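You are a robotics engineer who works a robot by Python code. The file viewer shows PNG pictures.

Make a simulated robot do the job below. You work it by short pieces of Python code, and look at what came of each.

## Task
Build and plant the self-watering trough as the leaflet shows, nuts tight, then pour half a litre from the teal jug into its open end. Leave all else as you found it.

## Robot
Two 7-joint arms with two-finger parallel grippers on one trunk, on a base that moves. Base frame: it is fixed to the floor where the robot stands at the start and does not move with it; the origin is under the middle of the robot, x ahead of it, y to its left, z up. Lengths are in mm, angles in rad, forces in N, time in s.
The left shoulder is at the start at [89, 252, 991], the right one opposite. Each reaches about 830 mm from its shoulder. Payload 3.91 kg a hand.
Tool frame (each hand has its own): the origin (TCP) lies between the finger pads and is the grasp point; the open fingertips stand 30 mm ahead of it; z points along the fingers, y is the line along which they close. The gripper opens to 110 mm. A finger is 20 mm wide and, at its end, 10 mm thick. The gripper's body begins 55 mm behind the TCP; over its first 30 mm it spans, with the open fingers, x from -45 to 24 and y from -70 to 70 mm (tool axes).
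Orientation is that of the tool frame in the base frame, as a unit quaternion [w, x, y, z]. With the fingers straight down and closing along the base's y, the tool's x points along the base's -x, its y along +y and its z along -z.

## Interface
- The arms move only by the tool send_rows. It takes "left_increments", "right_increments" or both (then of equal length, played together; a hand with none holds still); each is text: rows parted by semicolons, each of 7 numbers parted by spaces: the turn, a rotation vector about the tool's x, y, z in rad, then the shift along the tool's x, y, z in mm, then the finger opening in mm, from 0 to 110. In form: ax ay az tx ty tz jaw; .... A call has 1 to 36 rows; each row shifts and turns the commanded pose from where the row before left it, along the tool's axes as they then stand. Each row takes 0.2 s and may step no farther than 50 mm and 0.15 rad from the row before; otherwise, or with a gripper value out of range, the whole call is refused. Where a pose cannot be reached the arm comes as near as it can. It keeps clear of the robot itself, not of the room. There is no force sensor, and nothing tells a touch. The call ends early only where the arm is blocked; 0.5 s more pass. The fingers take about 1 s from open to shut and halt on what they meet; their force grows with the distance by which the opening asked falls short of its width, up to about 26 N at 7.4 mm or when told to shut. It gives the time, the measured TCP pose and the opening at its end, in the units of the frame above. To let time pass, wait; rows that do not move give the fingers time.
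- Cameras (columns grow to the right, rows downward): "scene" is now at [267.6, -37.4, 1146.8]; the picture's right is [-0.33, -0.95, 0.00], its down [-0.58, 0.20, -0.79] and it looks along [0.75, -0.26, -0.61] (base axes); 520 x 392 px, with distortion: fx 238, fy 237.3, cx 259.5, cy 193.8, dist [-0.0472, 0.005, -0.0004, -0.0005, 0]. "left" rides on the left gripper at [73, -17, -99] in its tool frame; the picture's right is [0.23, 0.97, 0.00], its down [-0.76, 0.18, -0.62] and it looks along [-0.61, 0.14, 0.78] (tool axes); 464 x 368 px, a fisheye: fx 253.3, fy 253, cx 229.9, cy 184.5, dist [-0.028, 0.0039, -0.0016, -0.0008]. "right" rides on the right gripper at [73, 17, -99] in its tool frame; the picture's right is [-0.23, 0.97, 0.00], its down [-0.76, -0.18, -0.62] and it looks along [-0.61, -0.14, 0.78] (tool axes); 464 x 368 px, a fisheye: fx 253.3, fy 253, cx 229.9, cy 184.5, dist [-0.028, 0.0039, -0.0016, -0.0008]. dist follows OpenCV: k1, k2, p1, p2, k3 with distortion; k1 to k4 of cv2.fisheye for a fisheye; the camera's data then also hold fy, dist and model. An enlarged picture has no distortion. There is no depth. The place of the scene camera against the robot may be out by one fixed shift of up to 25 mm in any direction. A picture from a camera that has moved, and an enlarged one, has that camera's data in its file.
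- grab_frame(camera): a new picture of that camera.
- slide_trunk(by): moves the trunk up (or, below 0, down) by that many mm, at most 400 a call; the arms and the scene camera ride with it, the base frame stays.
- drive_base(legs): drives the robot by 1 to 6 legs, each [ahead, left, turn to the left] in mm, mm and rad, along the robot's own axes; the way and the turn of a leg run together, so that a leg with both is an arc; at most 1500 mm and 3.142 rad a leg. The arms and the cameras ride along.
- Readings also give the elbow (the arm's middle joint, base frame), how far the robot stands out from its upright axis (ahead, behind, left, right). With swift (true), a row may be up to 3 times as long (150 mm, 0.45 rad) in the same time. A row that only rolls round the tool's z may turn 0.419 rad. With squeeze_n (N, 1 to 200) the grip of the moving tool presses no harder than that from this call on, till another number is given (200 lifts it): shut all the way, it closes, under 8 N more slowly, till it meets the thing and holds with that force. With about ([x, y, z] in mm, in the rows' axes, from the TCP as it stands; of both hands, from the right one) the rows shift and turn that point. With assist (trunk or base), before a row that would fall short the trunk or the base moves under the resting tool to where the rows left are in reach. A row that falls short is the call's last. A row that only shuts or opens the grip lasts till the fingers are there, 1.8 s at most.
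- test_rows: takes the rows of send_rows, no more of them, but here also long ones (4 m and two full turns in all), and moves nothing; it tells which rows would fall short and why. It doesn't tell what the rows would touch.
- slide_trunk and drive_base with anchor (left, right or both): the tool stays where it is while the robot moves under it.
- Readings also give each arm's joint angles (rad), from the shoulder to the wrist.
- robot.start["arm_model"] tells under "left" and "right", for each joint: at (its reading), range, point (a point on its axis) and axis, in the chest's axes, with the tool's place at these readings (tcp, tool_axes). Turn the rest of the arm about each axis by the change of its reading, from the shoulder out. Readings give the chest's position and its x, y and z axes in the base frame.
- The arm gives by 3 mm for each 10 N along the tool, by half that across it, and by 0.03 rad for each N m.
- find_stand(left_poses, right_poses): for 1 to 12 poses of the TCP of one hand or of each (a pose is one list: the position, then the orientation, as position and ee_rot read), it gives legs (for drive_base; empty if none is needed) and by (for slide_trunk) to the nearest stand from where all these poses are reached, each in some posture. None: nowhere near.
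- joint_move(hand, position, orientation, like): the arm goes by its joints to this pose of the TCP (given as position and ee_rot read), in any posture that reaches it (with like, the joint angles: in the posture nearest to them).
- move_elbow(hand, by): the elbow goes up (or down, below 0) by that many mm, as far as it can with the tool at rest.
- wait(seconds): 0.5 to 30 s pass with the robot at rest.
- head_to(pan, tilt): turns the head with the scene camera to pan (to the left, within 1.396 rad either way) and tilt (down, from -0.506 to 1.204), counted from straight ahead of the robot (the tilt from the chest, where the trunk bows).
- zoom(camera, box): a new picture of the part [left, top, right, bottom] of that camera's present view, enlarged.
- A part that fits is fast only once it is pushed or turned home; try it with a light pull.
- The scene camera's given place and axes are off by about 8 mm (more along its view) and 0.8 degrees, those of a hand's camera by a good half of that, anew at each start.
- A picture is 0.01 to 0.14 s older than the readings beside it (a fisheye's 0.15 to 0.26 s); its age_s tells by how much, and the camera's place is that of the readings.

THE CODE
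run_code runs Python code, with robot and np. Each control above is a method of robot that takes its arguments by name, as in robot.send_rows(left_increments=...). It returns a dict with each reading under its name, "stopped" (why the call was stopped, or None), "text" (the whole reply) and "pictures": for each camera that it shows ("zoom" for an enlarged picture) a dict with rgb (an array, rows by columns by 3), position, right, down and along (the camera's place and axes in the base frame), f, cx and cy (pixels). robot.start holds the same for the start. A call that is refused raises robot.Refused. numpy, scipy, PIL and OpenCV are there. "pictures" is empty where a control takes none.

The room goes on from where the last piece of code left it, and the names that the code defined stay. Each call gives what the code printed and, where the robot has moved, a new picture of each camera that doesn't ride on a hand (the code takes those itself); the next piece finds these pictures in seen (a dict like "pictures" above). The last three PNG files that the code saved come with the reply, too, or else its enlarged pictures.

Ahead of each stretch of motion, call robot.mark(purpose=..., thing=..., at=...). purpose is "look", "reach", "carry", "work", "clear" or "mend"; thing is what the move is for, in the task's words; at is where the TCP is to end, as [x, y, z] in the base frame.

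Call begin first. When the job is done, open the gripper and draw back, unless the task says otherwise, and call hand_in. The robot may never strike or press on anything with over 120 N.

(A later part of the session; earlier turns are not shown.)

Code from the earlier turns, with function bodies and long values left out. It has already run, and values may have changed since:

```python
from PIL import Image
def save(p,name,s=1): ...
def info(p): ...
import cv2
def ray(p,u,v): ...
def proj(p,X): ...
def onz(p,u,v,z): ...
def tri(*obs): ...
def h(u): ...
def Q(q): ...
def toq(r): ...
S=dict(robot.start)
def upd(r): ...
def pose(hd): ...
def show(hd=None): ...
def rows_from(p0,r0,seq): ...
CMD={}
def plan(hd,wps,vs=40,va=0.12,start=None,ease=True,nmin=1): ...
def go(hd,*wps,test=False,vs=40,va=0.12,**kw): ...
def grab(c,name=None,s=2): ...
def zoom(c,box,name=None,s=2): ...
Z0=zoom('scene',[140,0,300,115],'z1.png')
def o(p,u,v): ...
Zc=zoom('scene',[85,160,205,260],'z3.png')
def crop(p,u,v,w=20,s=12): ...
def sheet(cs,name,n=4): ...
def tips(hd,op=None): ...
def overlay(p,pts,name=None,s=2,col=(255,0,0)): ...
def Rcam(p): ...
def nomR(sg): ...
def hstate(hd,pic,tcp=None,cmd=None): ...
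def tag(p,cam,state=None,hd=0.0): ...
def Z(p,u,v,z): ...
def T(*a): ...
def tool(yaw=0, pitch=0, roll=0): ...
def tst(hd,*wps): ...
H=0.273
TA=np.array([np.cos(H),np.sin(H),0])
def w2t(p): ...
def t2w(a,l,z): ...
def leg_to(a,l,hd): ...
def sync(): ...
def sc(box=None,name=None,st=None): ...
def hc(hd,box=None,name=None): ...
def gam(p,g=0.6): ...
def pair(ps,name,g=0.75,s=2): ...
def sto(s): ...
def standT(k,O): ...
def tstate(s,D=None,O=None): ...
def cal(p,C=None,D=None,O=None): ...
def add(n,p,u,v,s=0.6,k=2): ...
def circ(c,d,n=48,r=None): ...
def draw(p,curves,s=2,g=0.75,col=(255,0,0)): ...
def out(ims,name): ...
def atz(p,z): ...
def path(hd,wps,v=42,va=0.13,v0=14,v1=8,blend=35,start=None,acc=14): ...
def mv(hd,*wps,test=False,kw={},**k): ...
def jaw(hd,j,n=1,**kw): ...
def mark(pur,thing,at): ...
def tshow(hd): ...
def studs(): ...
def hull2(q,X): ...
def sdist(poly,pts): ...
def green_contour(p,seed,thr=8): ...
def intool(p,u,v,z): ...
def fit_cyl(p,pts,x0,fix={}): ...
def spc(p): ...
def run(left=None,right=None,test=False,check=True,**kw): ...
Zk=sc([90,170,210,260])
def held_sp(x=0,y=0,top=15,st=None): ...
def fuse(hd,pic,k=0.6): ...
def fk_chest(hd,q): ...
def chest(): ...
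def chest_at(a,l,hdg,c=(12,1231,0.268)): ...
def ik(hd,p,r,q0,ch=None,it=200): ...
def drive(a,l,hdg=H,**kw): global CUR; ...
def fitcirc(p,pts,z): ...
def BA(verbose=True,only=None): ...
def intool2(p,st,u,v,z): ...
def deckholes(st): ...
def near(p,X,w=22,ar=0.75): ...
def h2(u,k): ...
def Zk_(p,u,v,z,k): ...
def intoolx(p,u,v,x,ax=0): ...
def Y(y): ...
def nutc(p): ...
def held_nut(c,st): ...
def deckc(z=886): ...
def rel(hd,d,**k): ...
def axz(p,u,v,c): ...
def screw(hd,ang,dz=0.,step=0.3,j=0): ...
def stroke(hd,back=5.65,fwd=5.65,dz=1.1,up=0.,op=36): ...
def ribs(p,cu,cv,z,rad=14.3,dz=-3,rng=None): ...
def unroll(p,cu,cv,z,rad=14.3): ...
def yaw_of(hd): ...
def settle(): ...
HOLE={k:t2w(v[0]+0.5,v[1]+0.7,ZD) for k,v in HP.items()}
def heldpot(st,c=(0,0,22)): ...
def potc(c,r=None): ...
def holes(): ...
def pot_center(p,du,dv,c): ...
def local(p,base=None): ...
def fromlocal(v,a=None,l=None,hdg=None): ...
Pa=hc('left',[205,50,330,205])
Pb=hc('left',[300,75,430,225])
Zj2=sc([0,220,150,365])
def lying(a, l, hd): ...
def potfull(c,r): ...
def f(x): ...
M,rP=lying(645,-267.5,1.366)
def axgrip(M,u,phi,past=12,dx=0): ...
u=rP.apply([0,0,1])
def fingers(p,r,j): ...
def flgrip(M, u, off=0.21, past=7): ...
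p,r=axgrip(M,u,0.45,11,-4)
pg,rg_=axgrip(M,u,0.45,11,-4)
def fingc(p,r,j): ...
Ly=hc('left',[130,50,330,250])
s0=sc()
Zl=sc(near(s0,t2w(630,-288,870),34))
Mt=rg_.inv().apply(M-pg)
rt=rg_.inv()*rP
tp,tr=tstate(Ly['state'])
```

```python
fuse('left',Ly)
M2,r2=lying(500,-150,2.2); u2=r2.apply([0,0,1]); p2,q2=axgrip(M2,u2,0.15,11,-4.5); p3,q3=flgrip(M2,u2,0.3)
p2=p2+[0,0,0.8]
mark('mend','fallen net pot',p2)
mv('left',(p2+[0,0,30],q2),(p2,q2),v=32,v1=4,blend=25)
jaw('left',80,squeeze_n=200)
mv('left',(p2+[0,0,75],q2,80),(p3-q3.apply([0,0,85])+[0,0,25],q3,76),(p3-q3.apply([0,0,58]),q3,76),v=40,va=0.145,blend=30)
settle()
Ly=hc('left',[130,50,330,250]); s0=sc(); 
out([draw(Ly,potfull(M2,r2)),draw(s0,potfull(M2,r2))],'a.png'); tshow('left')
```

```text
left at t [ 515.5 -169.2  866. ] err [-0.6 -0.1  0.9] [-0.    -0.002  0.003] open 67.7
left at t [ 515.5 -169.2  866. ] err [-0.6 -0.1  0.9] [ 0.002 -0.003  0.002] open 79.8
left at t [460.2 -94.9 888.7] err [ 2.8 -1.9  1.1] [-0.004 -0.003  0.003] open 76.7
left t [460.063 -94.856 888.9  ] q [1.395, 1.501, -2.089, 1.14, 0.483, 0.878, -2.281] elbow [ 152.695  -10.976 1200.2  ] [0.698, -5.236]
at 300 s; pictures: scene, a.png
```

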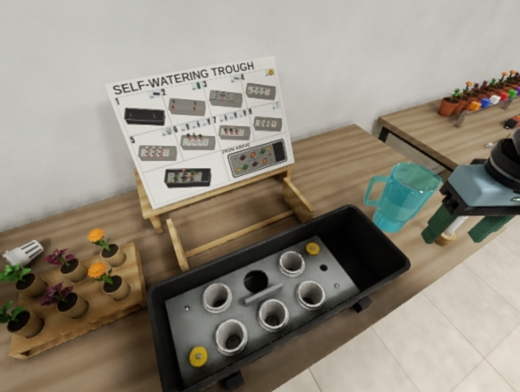

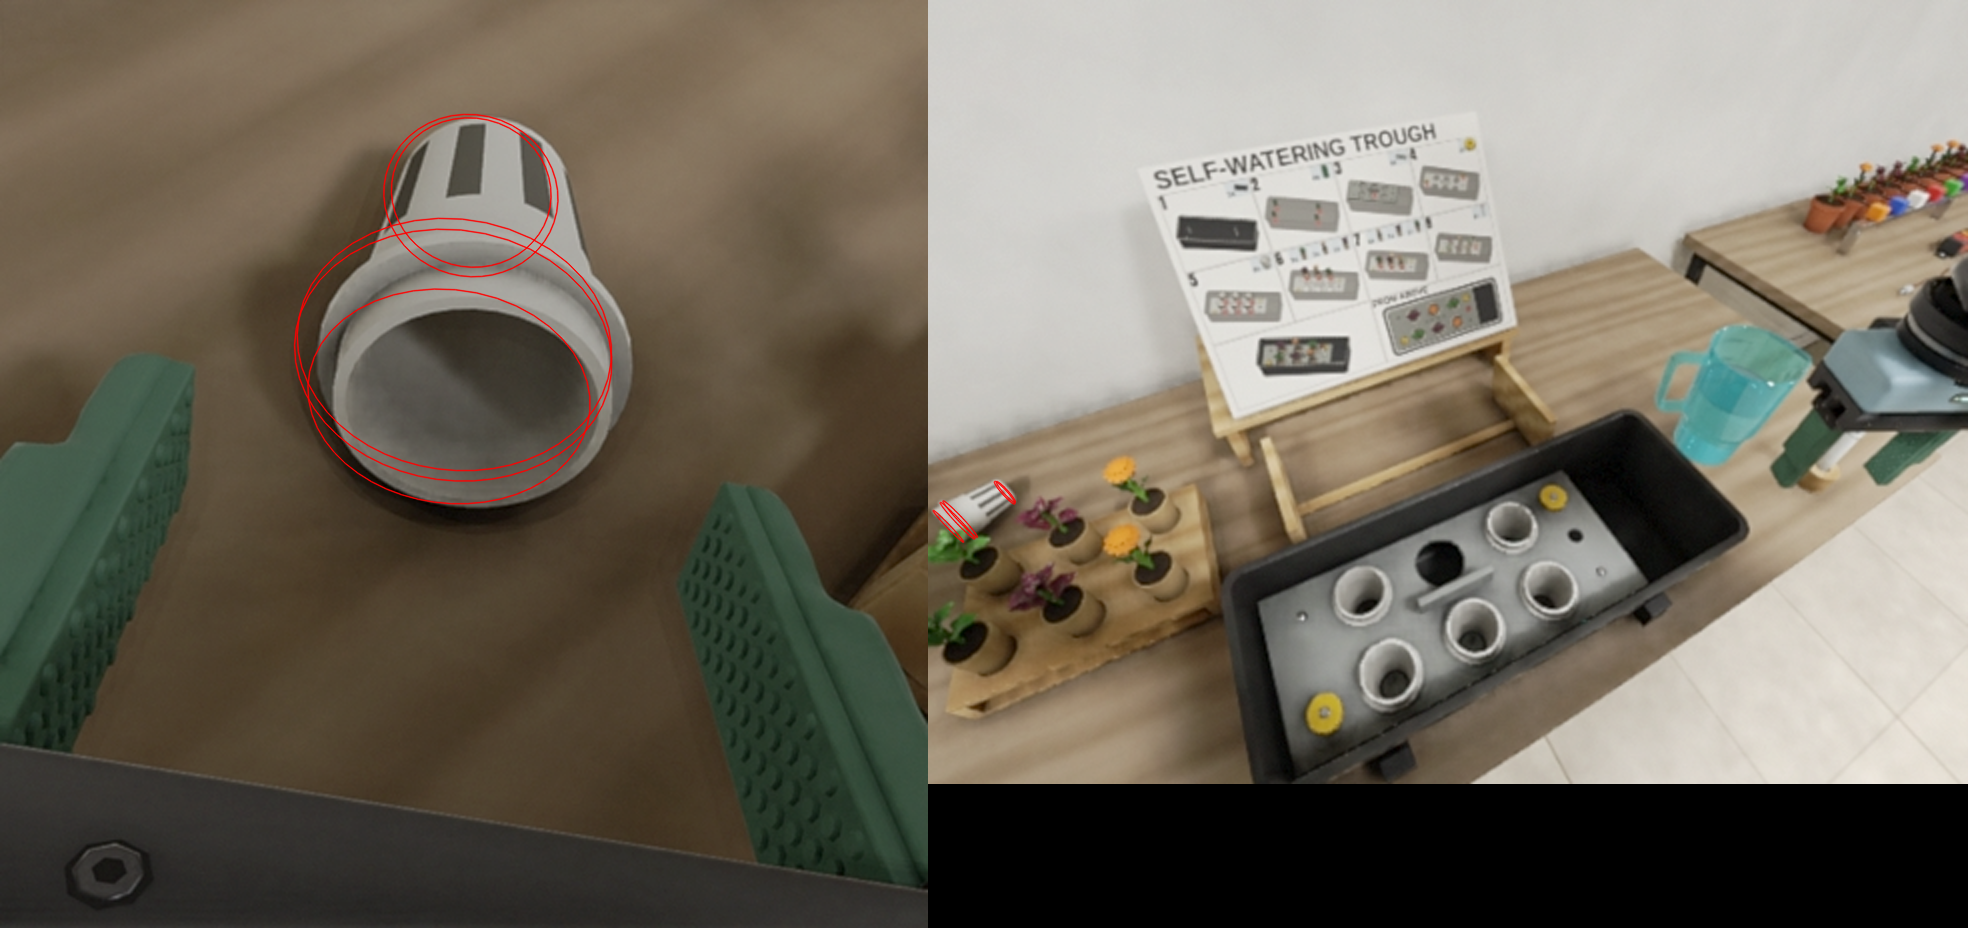

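```python
from scipy.optimize import least_squares
def cdist(p,curve,pts):
    uv=(proj(cal(p),curve)+.5)*2-.5; o=[]
    for q in pts:
        a,b=uv[:-1],uv[1:]; t=np.clip(((q-a)*(b-a)).sum(1)/((b-a)**2).sum(1),0,1); d=q-(a+t[:,None]*(b-a)); i=np.argmin((d**2).sum(1))
        e=b[i]-a[i]; o.append(np.sign(e[0]*d[i,1]-e[1]*d[i,0])*np.linalg.norm(d[i]))
    return o
def res(x):
    c,r=lying(*x); F=potfull(c,r)
    return cdist(Ly,F[0],np.array([(333,405),(613,410),(470,507),(470,289)]))+cdist(Ly,F[1],np.array([(318,365),(632,365),(470,241)]))+cdist(Ly,F[3],np.array([(478,116),(410,148),(552,152)]))
s_=least_squares(res,[497,-150,2.25],diff_step=1e-4); print(s_.x,s_.fun.round(1))
M2,r2=lying(*s_.x); u2=r2.apply([0,0,1]); p3,q3=flgrip(M2,u2,0.27,8)
out([draw(Ly,potfull(M2,r2))],'a.png')
```

```text
[ 496.786 -152.646    2.237] [-0.2 -0.6  1.5  6.1 -1.2 -0.5 -5.9  0.5  0.5  0. ]
at 300 s; pictures: a.png
```

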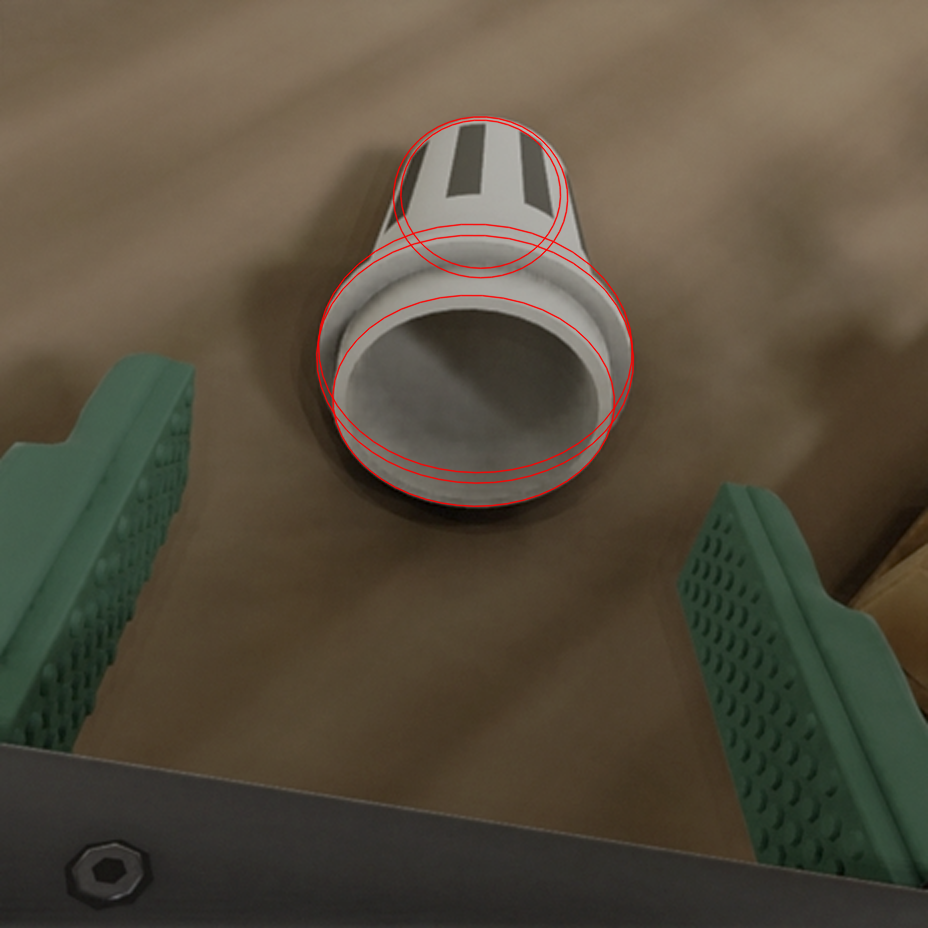

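```python
fuse('left',Ly)
mark('mend','fallen net pot',p3)
mv('left',(p3-q3.apply([0,0,28]),q3,74),(p3,q3,72),v=22,v1=5)
jaw('left',0)
mv('left',(p3+[0,0,45],q3),v=25)
settle()
Ly=hc('left',[130,50,330,250])
Mt=q3.inv().apply(M2-p3); rt=q3.inv()*r2
tp,tr=tstate(Ly['state'])
out([draw(Ly,potfull(tp+tr.apply(Mt),tr*rt))],'a.png')
```

```text
left at t [ 483.  -135.4  859. ] err [-2.   1.2 -0.1] [-0.001 -0.    -0.   ] open 72.6
left at t [ 483.  -135.4  859.1] err [-2.   1.2 -0. ] [-0.001  0.005 -0.002] open 56.3
left at t [ 484.2 -135.   902.7] err [-0.9  2.  -1.4] [-0.001  0.005 -0.002] open 56.3
at 304 s; pictures: scene, a.png
```

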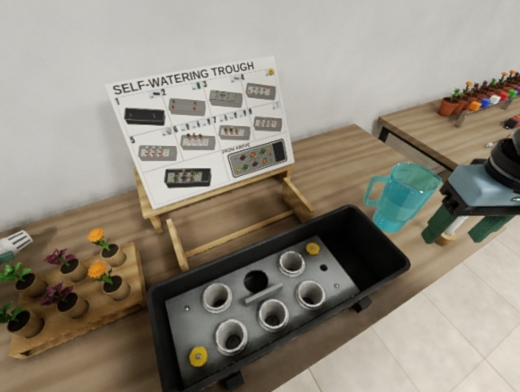

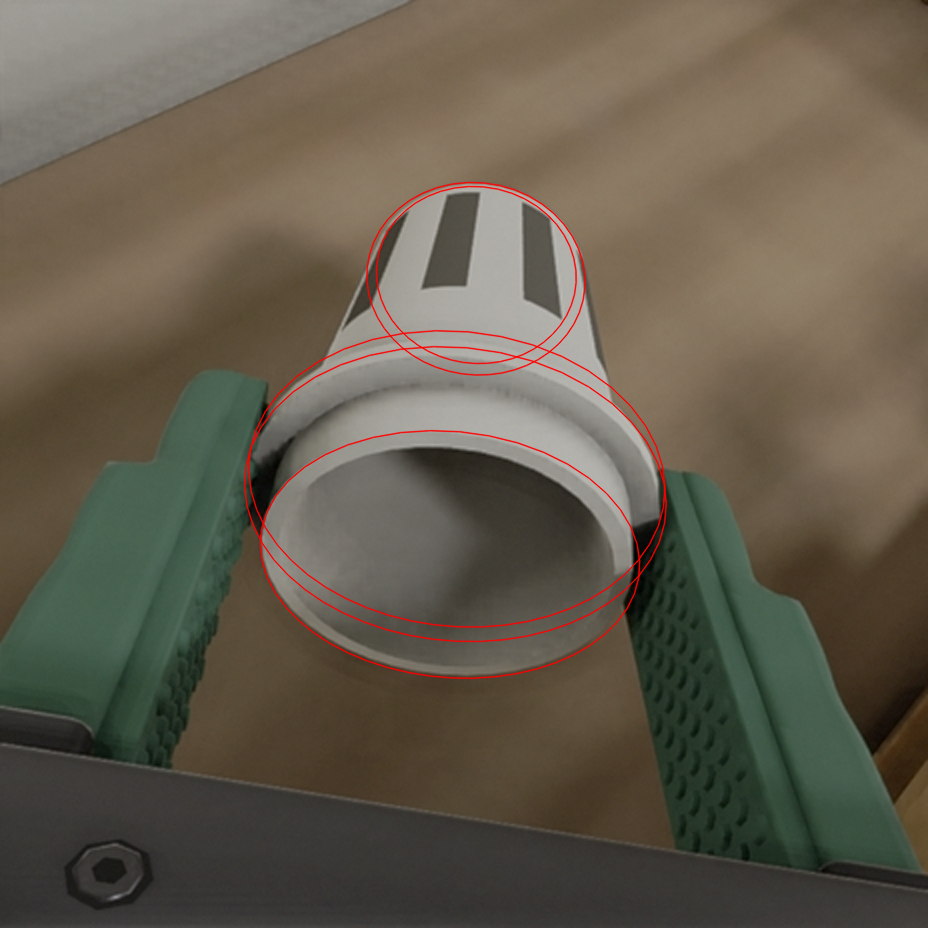

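```python
qF=tool(H,0.27); print(qF.apply(rt.apply([0,0,1])),Mt)
hF=HOLE['FM']+TA*0.5
def pF(zt): return atz(hF,zt)-qF.apply(Mt)
mark('carry','net pot',pF(910.5))
mv('left',(t2w(480,-150,1040),tool(H+2.0,-0.55)),(t2w(380,-370,1080),tool(H+0.9,0)),(pF(1040),qF),(pF(966),qF),v=45,va=0.14,blend=60)
settle()
Lx=hc('left',[130,50,330,250]); s0=sc(); Zx=sc(near(s0,atz(hF,915),45))
tp,tr=tstate(Lx['state']); cs=potfull(tp+tr.apply(Mt),tr*rt)+holes()
out([draw(Lx,cs),draw(Zx,cs)],'a.png'); print(w2t(tp+tr.apply(Mt)),w2t(hF))
```

```text
[-0.  0.  1.] [-3.067 -0.    10.917]
left at t [ 163.1 -659.7  974.7] err [-2.2  2.4 -1. ] [ 0.003 -0.003  0.001] open 56.3
[ 168.785 -660.038  965.462] [ 170.406 -662.645  887.5  ]
at 310 s; pictures: scene, a.png
```

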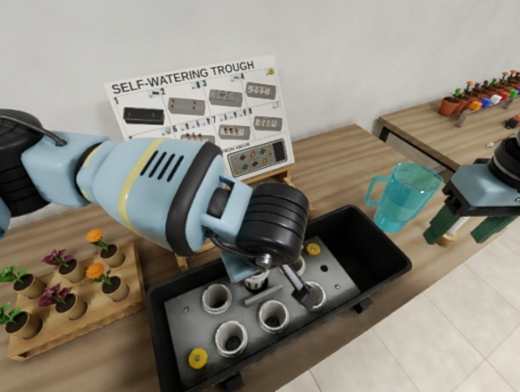

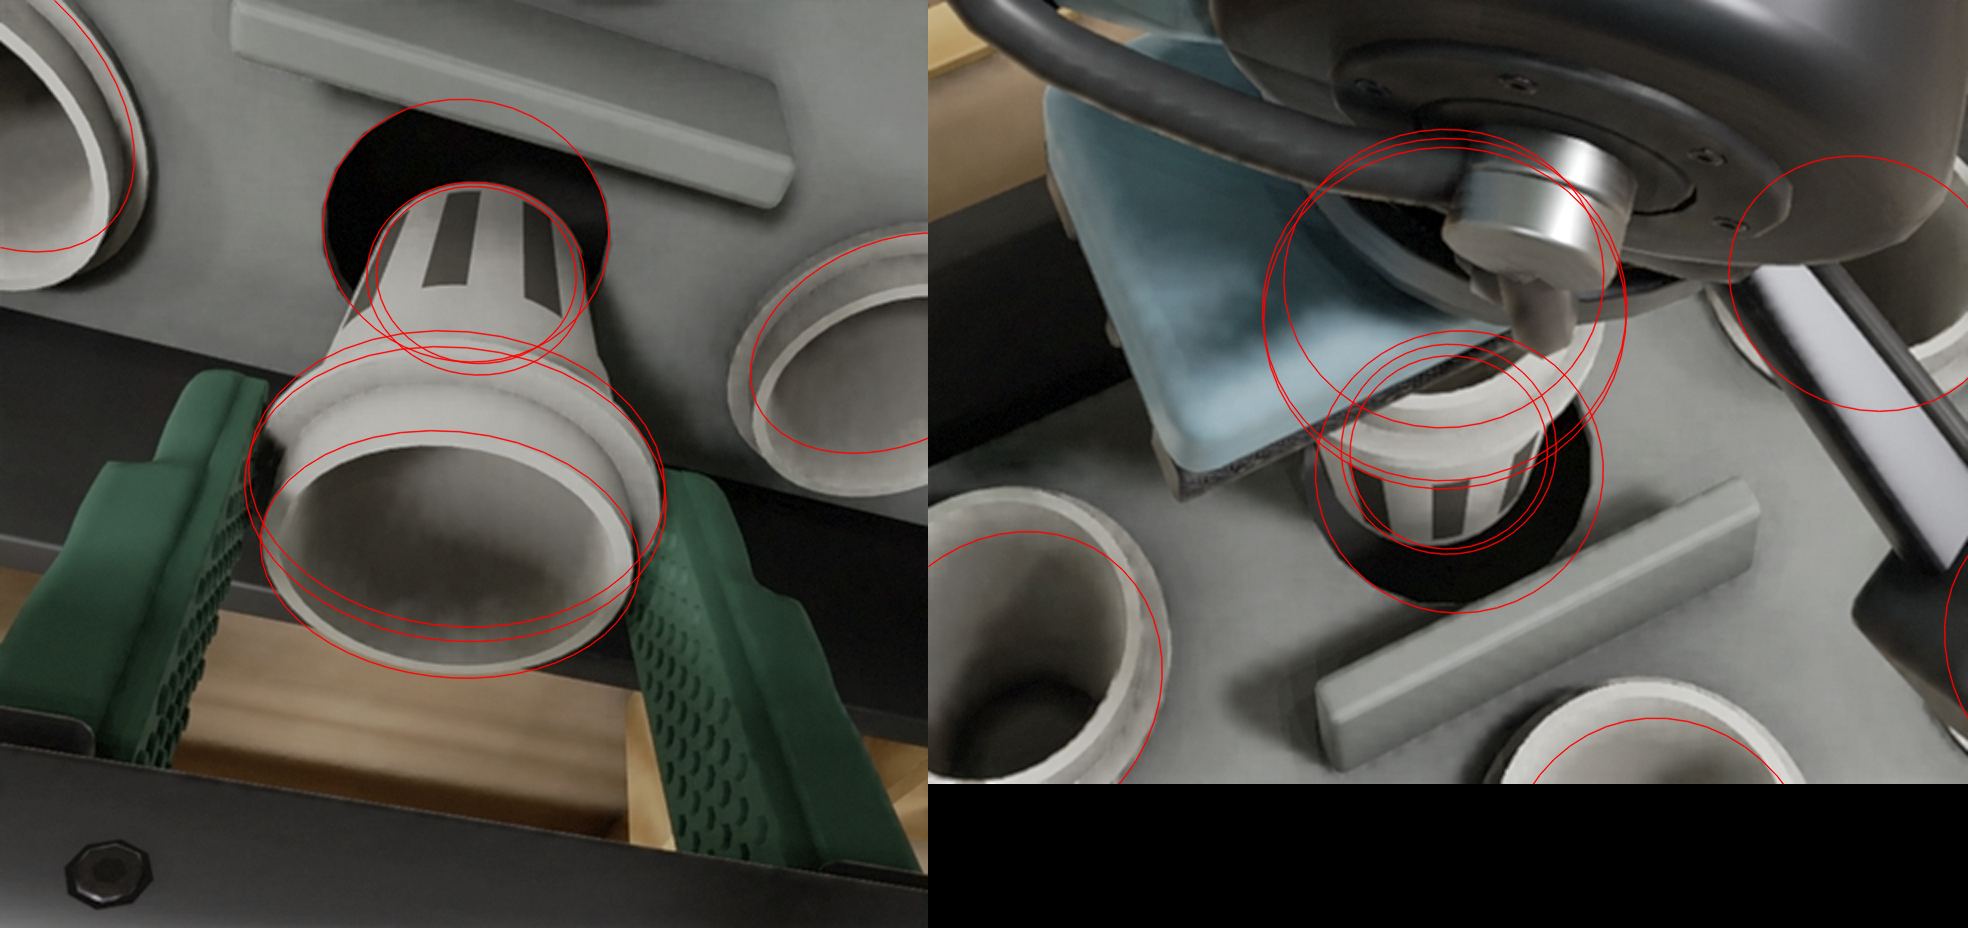

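```python
fuse('left',Lx)
hF=HOLE['FM']
mv('left',(pF(938),qF),(pF(910.5),qF),v=22,v1=5)
mark('clear','net pot',pF(985))
jaw('left',67)
mv('left',(pF(990),qF,66),v=40)
settle()
Lx=hc('left',[130,50,330,250]); s0=sc()
cs=sum([potc(atz(HOLE[k],900.5))[:3] for k in('FL','FM','FR')],[])
out([draw(Lx,cs)],'a.png')
Zp1=sc([0,215,150,365]); out([draw(Zp1,[],s=3)],'b.png')
```

```text
left at t [ 165.2 -662.6  920.2] err [ 1.1  0.4 -0. ] [ 0.002 -0.005  0.001] open 56.3
left at t [ 164.9 -662.7  920.2] err [ 0.9  0.2 -0. ] [ 0.002 -0.005  0.001] open 67.6
left at t [ 165.2 -661.8 1000.1] err [0.9 1.1 0.4] [ 0.002 -0.005  0.001] open 67.6
at 313 s; pictures: scene, a.png, b.png
```

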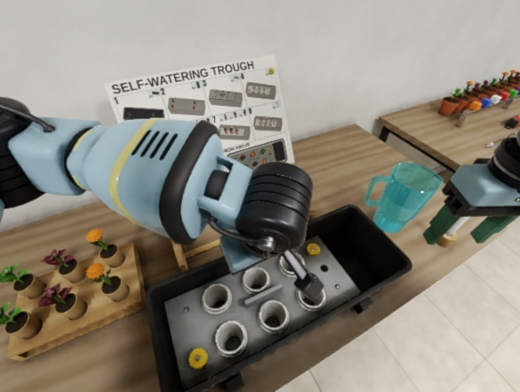

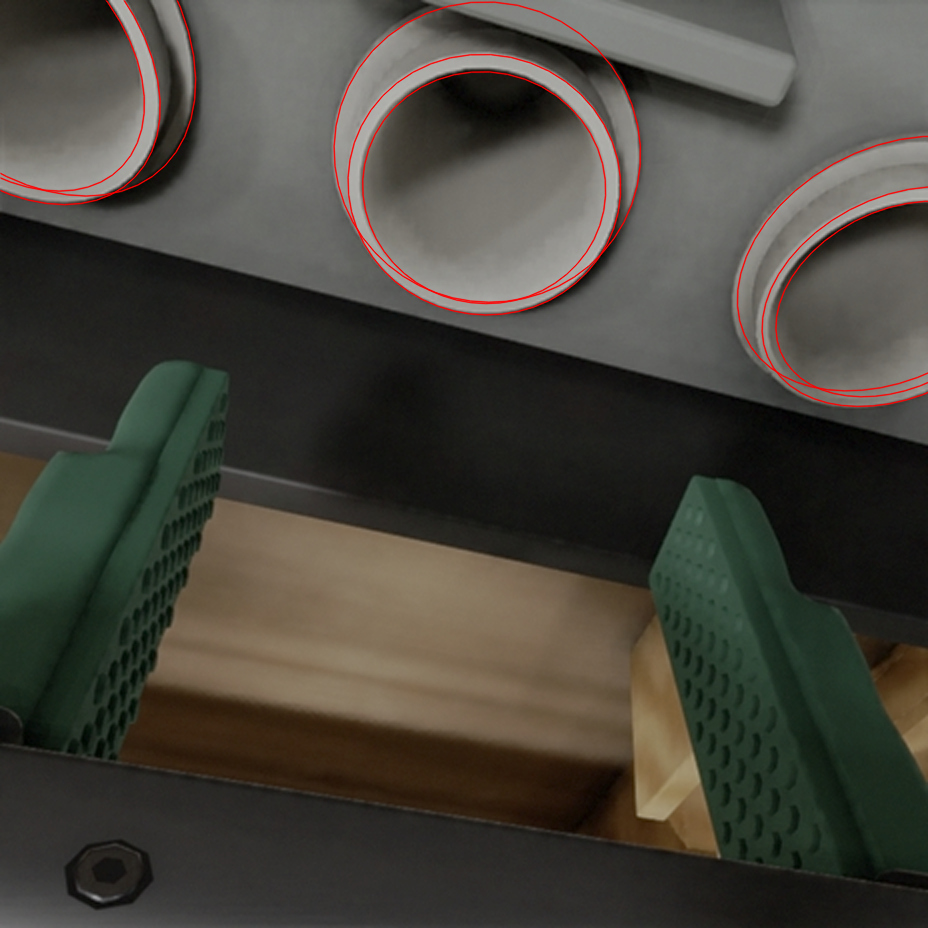

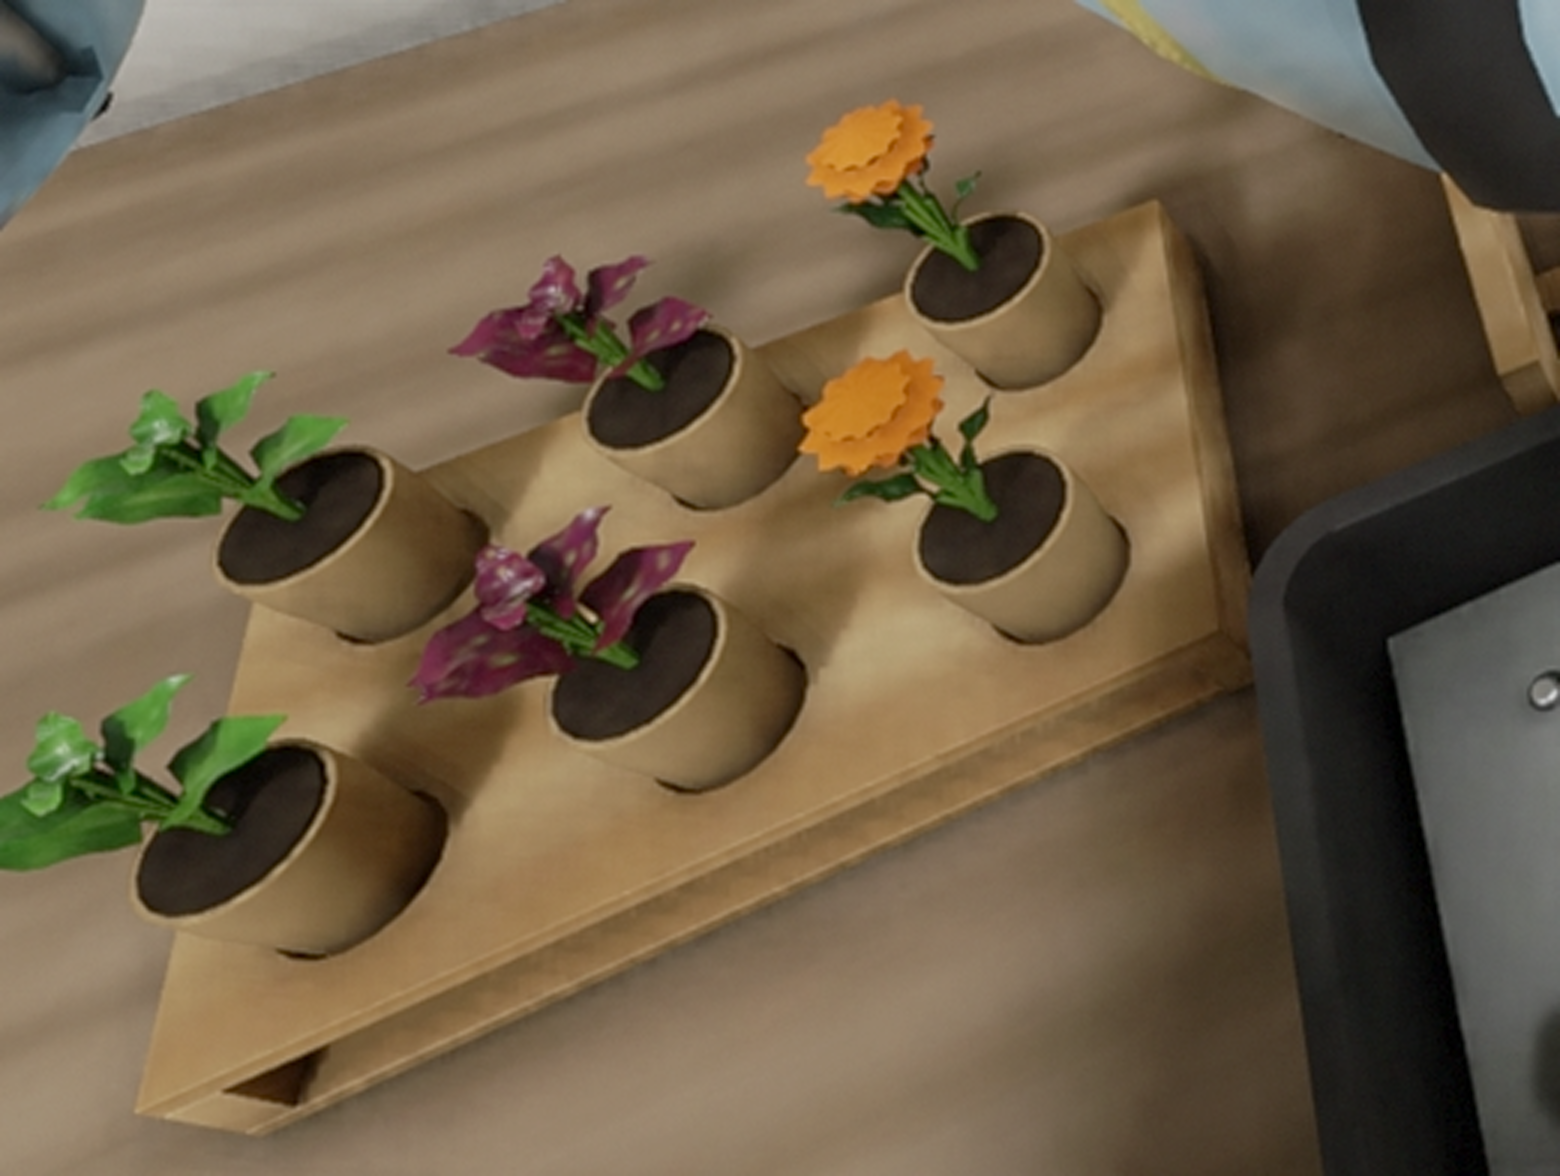

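```python
PL={'g1':t2w(287,-221,899.5),'p1':t2w(287,-308,899.5),'o1':t2w(287,-393,899.5),'g2':t2w(375,-222,899.5),'p2':t2w(372,-308,899.5),'o2':t2w(374.5,-391,899.5)}
cs=[circ(v,42) for v in PL.values()]
out([draw(Pa,cs),draw(Pb,cs)],'a.png'); out([draw(Zp1,cs),draw(Zj2,cs)],'b.png')
for p in(Pa,Pb,Zj2,Zp1): print(w2t(cal(p)['position']),p['rgb'].shape)
```

```text
[ 226.563 -456.256 1156.823] (464, 464, 3)
[ 226.563 -456.256 1156.823] (464, 464, 3)
[ -20.152 -573.966 1369.356] (392, 520, 3)
[ -18.37  -573.532 1368.059] (392, 520, 3)
at 313 s; pictures: a.png
```

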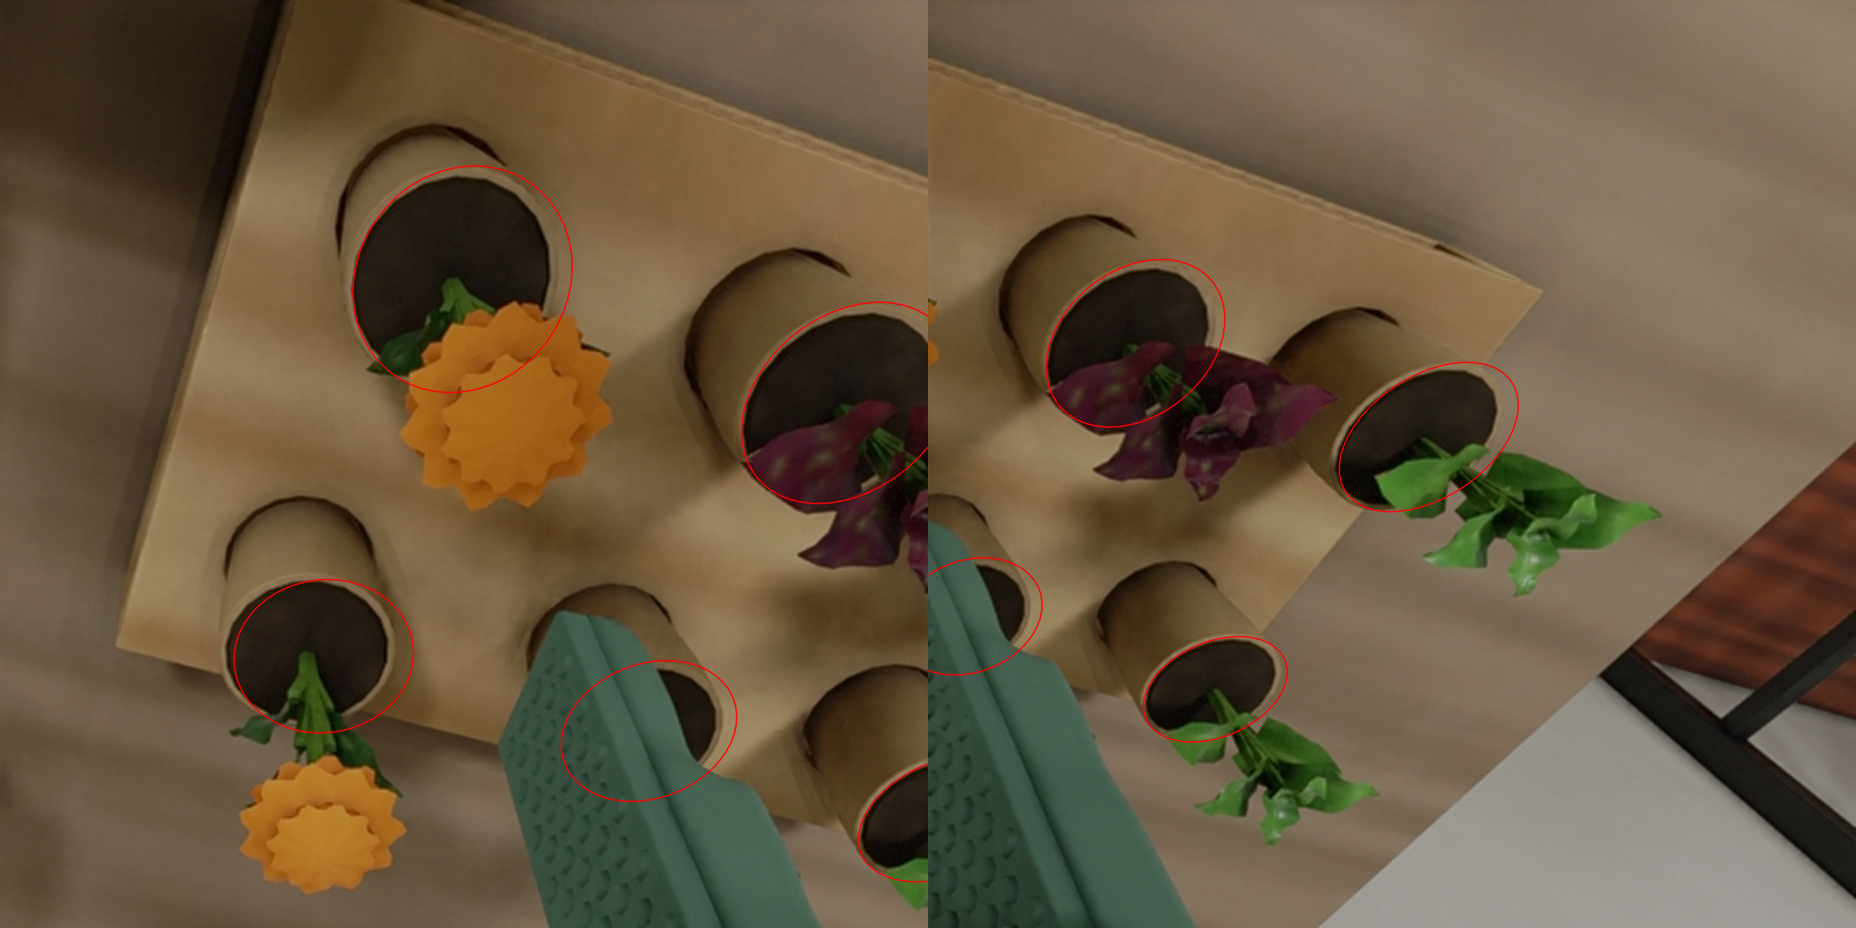

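```python
k=2/3
def tt(z,p,uv):
    X=T((Zp1,z[0]*k,z[1]*k),(p,*uv)); X=X[0] if isinstance(X,tuple) else X; return X
for n,z,p,uv in [('o1',(991,517),Pa,(452,281)),('o2',(976,269),Pa,(306,653)),('p1',(634,664),Pb,(203,347)),('g1',(230,830),Pb,(490,438)),('g2',(300,518),Pb,(283,690)),
  ('o1top',(868,395),Pa,(513,424)),('o2top',(862,137),Pa,(322,843)),('p1 L',(410,683),Pb,(409,398)),('p1 R',(694,542),Pb,(119,390)),('p1 B',(608,508),Pb,(164,471)),('g1 R',(286,716),Pb,(448,473)),('g1 B',(190,676),Pb,(494,556)),('g2 L',(40,507),Pb,(452,793)),('g2 R',(348,421),Pb,(240,729)),('g2 B',(274,374),Pb,(266,809)),('rack BR',(1157,200),Pa,(117,645)),('rack FL',(135,1110),Pb,(615,291))]:
    print(n,w2t(tt(z,p,uv)).round(1))
print(fitcirc(Pa,[(343,280),(452,166),(560,260),(375,205),(530,195)],899.5))
print(w2t(Z(Zp1,660*k,388*k,899.5)))
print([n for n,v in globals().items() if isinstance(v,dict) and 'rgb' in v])
```

```text
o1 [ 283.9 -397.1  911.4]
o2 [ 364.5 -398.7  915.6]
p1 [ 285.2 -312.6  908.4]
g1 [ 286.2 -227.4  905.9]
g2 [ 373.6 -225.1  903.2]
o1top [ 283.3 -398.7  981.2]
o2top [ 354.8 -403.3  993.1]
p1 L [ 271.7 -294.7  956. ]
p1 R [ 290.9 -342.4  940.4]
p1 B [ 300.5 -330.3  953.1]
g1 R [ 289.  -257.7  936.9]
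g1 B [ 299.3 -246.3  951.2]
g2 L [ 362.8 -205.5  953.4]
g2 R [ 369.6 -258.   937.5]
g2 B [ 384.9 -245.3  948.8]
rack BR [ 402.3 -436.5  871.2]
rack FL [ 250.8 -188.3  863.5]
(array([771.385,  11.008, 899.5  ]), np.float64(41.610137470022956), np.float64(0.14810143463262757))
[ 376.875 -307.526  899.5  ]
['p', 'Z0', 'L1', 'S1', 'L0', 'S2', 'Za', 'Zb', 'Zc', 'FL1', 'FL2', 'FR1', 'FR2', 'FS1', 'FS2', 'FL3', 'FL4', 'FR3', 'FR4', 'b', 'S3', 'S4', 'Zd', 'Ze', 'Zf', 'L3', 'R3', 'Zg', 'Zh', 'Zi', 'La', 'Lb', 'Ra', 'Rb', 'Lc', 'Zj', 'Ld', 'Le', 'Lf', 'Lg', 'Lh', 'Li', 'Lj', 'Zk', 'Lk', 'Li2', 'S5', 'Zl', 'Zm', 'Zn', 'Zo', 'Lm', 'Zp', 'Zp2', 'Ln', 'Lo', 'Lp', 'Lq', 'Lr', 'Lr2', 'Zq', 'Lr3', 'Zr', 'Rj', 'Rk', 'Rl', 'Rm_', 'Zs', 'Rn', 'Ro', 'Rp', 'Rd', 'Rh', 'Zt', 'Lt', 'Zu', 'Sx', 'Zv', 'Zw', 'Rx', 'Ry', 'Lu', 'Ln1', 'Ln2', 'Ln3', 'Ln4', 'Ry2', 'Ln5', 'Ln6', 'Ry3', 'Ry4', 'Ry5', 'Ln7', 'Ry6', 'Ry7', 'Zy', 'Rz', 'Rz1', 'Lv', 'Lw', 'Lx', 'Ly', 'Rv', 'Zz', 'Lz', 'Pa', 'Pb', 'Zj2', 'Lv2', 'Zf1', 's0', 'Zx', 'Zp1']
at 313 s; pictures: none, as the robot has not moved
```

```python
names=['Z0','L1','L0','Za','Zb','Zc','Zd','Ze','Zf','L3','Zg','Zh','Zi','Zj','Lj','Zk','Zs','Zz','Rl','R3','Rj','S1','S2','Zf1']
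tiles=[]
for n in names:
    im=cv2.resize(gam(globals()[n],0.75),(320,250)).copy(); cv2.putText(im,n,(5,22),0,0.8,(255,0,0),2); tiles.append(im)
Image.fromarray(np.vstack([np.hstack(tiles[i:i+6]) for i in range(0,24,6)])).save('a.png')
```

```text
at 313 s; pictures: a.png
```

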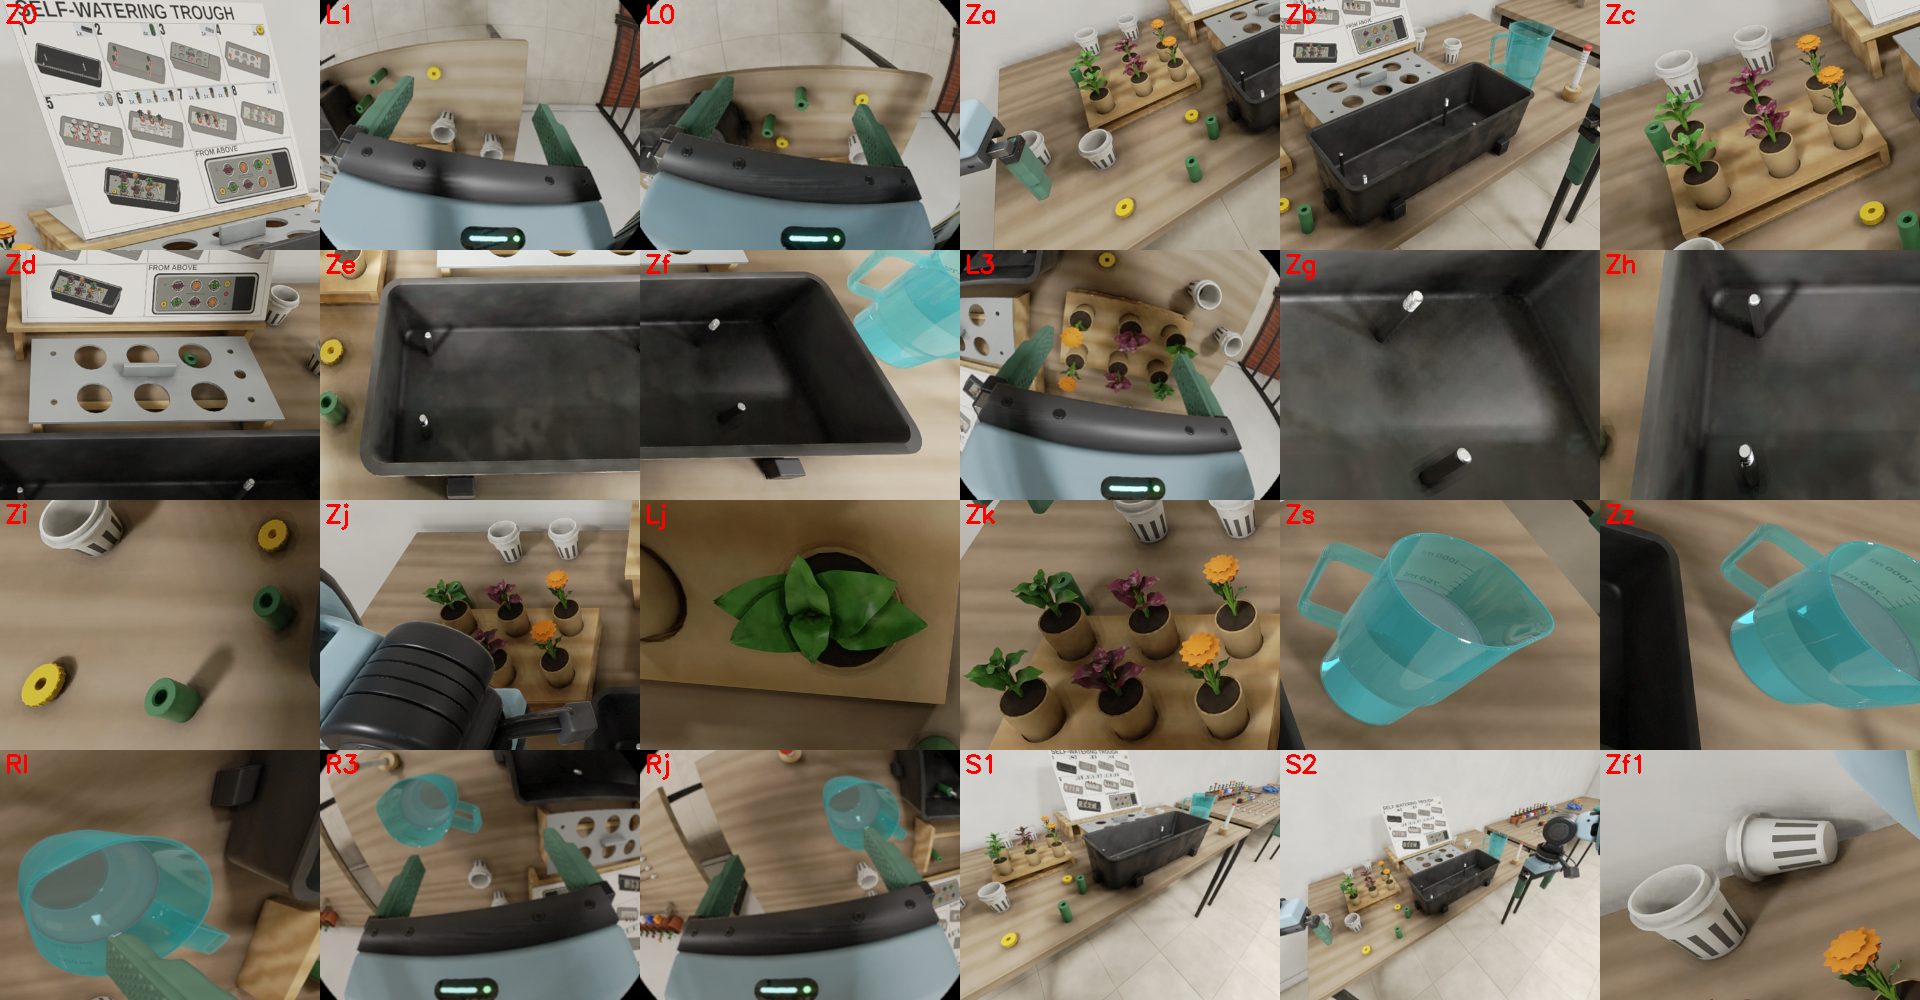

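```python
PL={'g1':t2w(287,-222,899.5),'p1':t2w(287.5,-308.5,899.5),'o1':t2w(287.5,-394.5,899.5),'g2':t2w(375,-222,899.5),'p2':t2w(375,-308.5,899.5),'o2':t2w(375,-394.5,899.5)}
cs=[circ(v,41.6) for v in PL.values()]+[circ(atz(v,860),39) for v in PL.values()]+[circ(atz(PL[k],968),30) for k in('o1','o2')]
out([draw(Zc,cs,s=3)],'a.png'); out([draw(Zk,cs,s=3)],'b.png'); out([draw(Z0,[],s=3.5,g=1)],'c.png')
```

```text
Traceback (most recent call last):
  File "code123", line 3, in <module>
    out([draw(Zc,cs,s=3)],'a.png'); out([draw(Zk,cs,s=3)],'b.png'); out([draw(Z0,[],s=3.5,g=1)],'c.png')
                                                                         ~~~~^^^^^^^^^^^^^^^^^
  File "code24", line 7, in draw
    im=cv2.resize(gam(p,g),None,fx=s,fy=s,interpolation=cv2.INTER_CUBIC); q=cal(p)
                                                                            ~~~^^^
  File "code23", line 13, in cal
    c=C[p['cam']]; q=dict(p)
        ~^^^^^^^
KeyError: 'cam'
at 313 s; pictures: a.png, b.png
```

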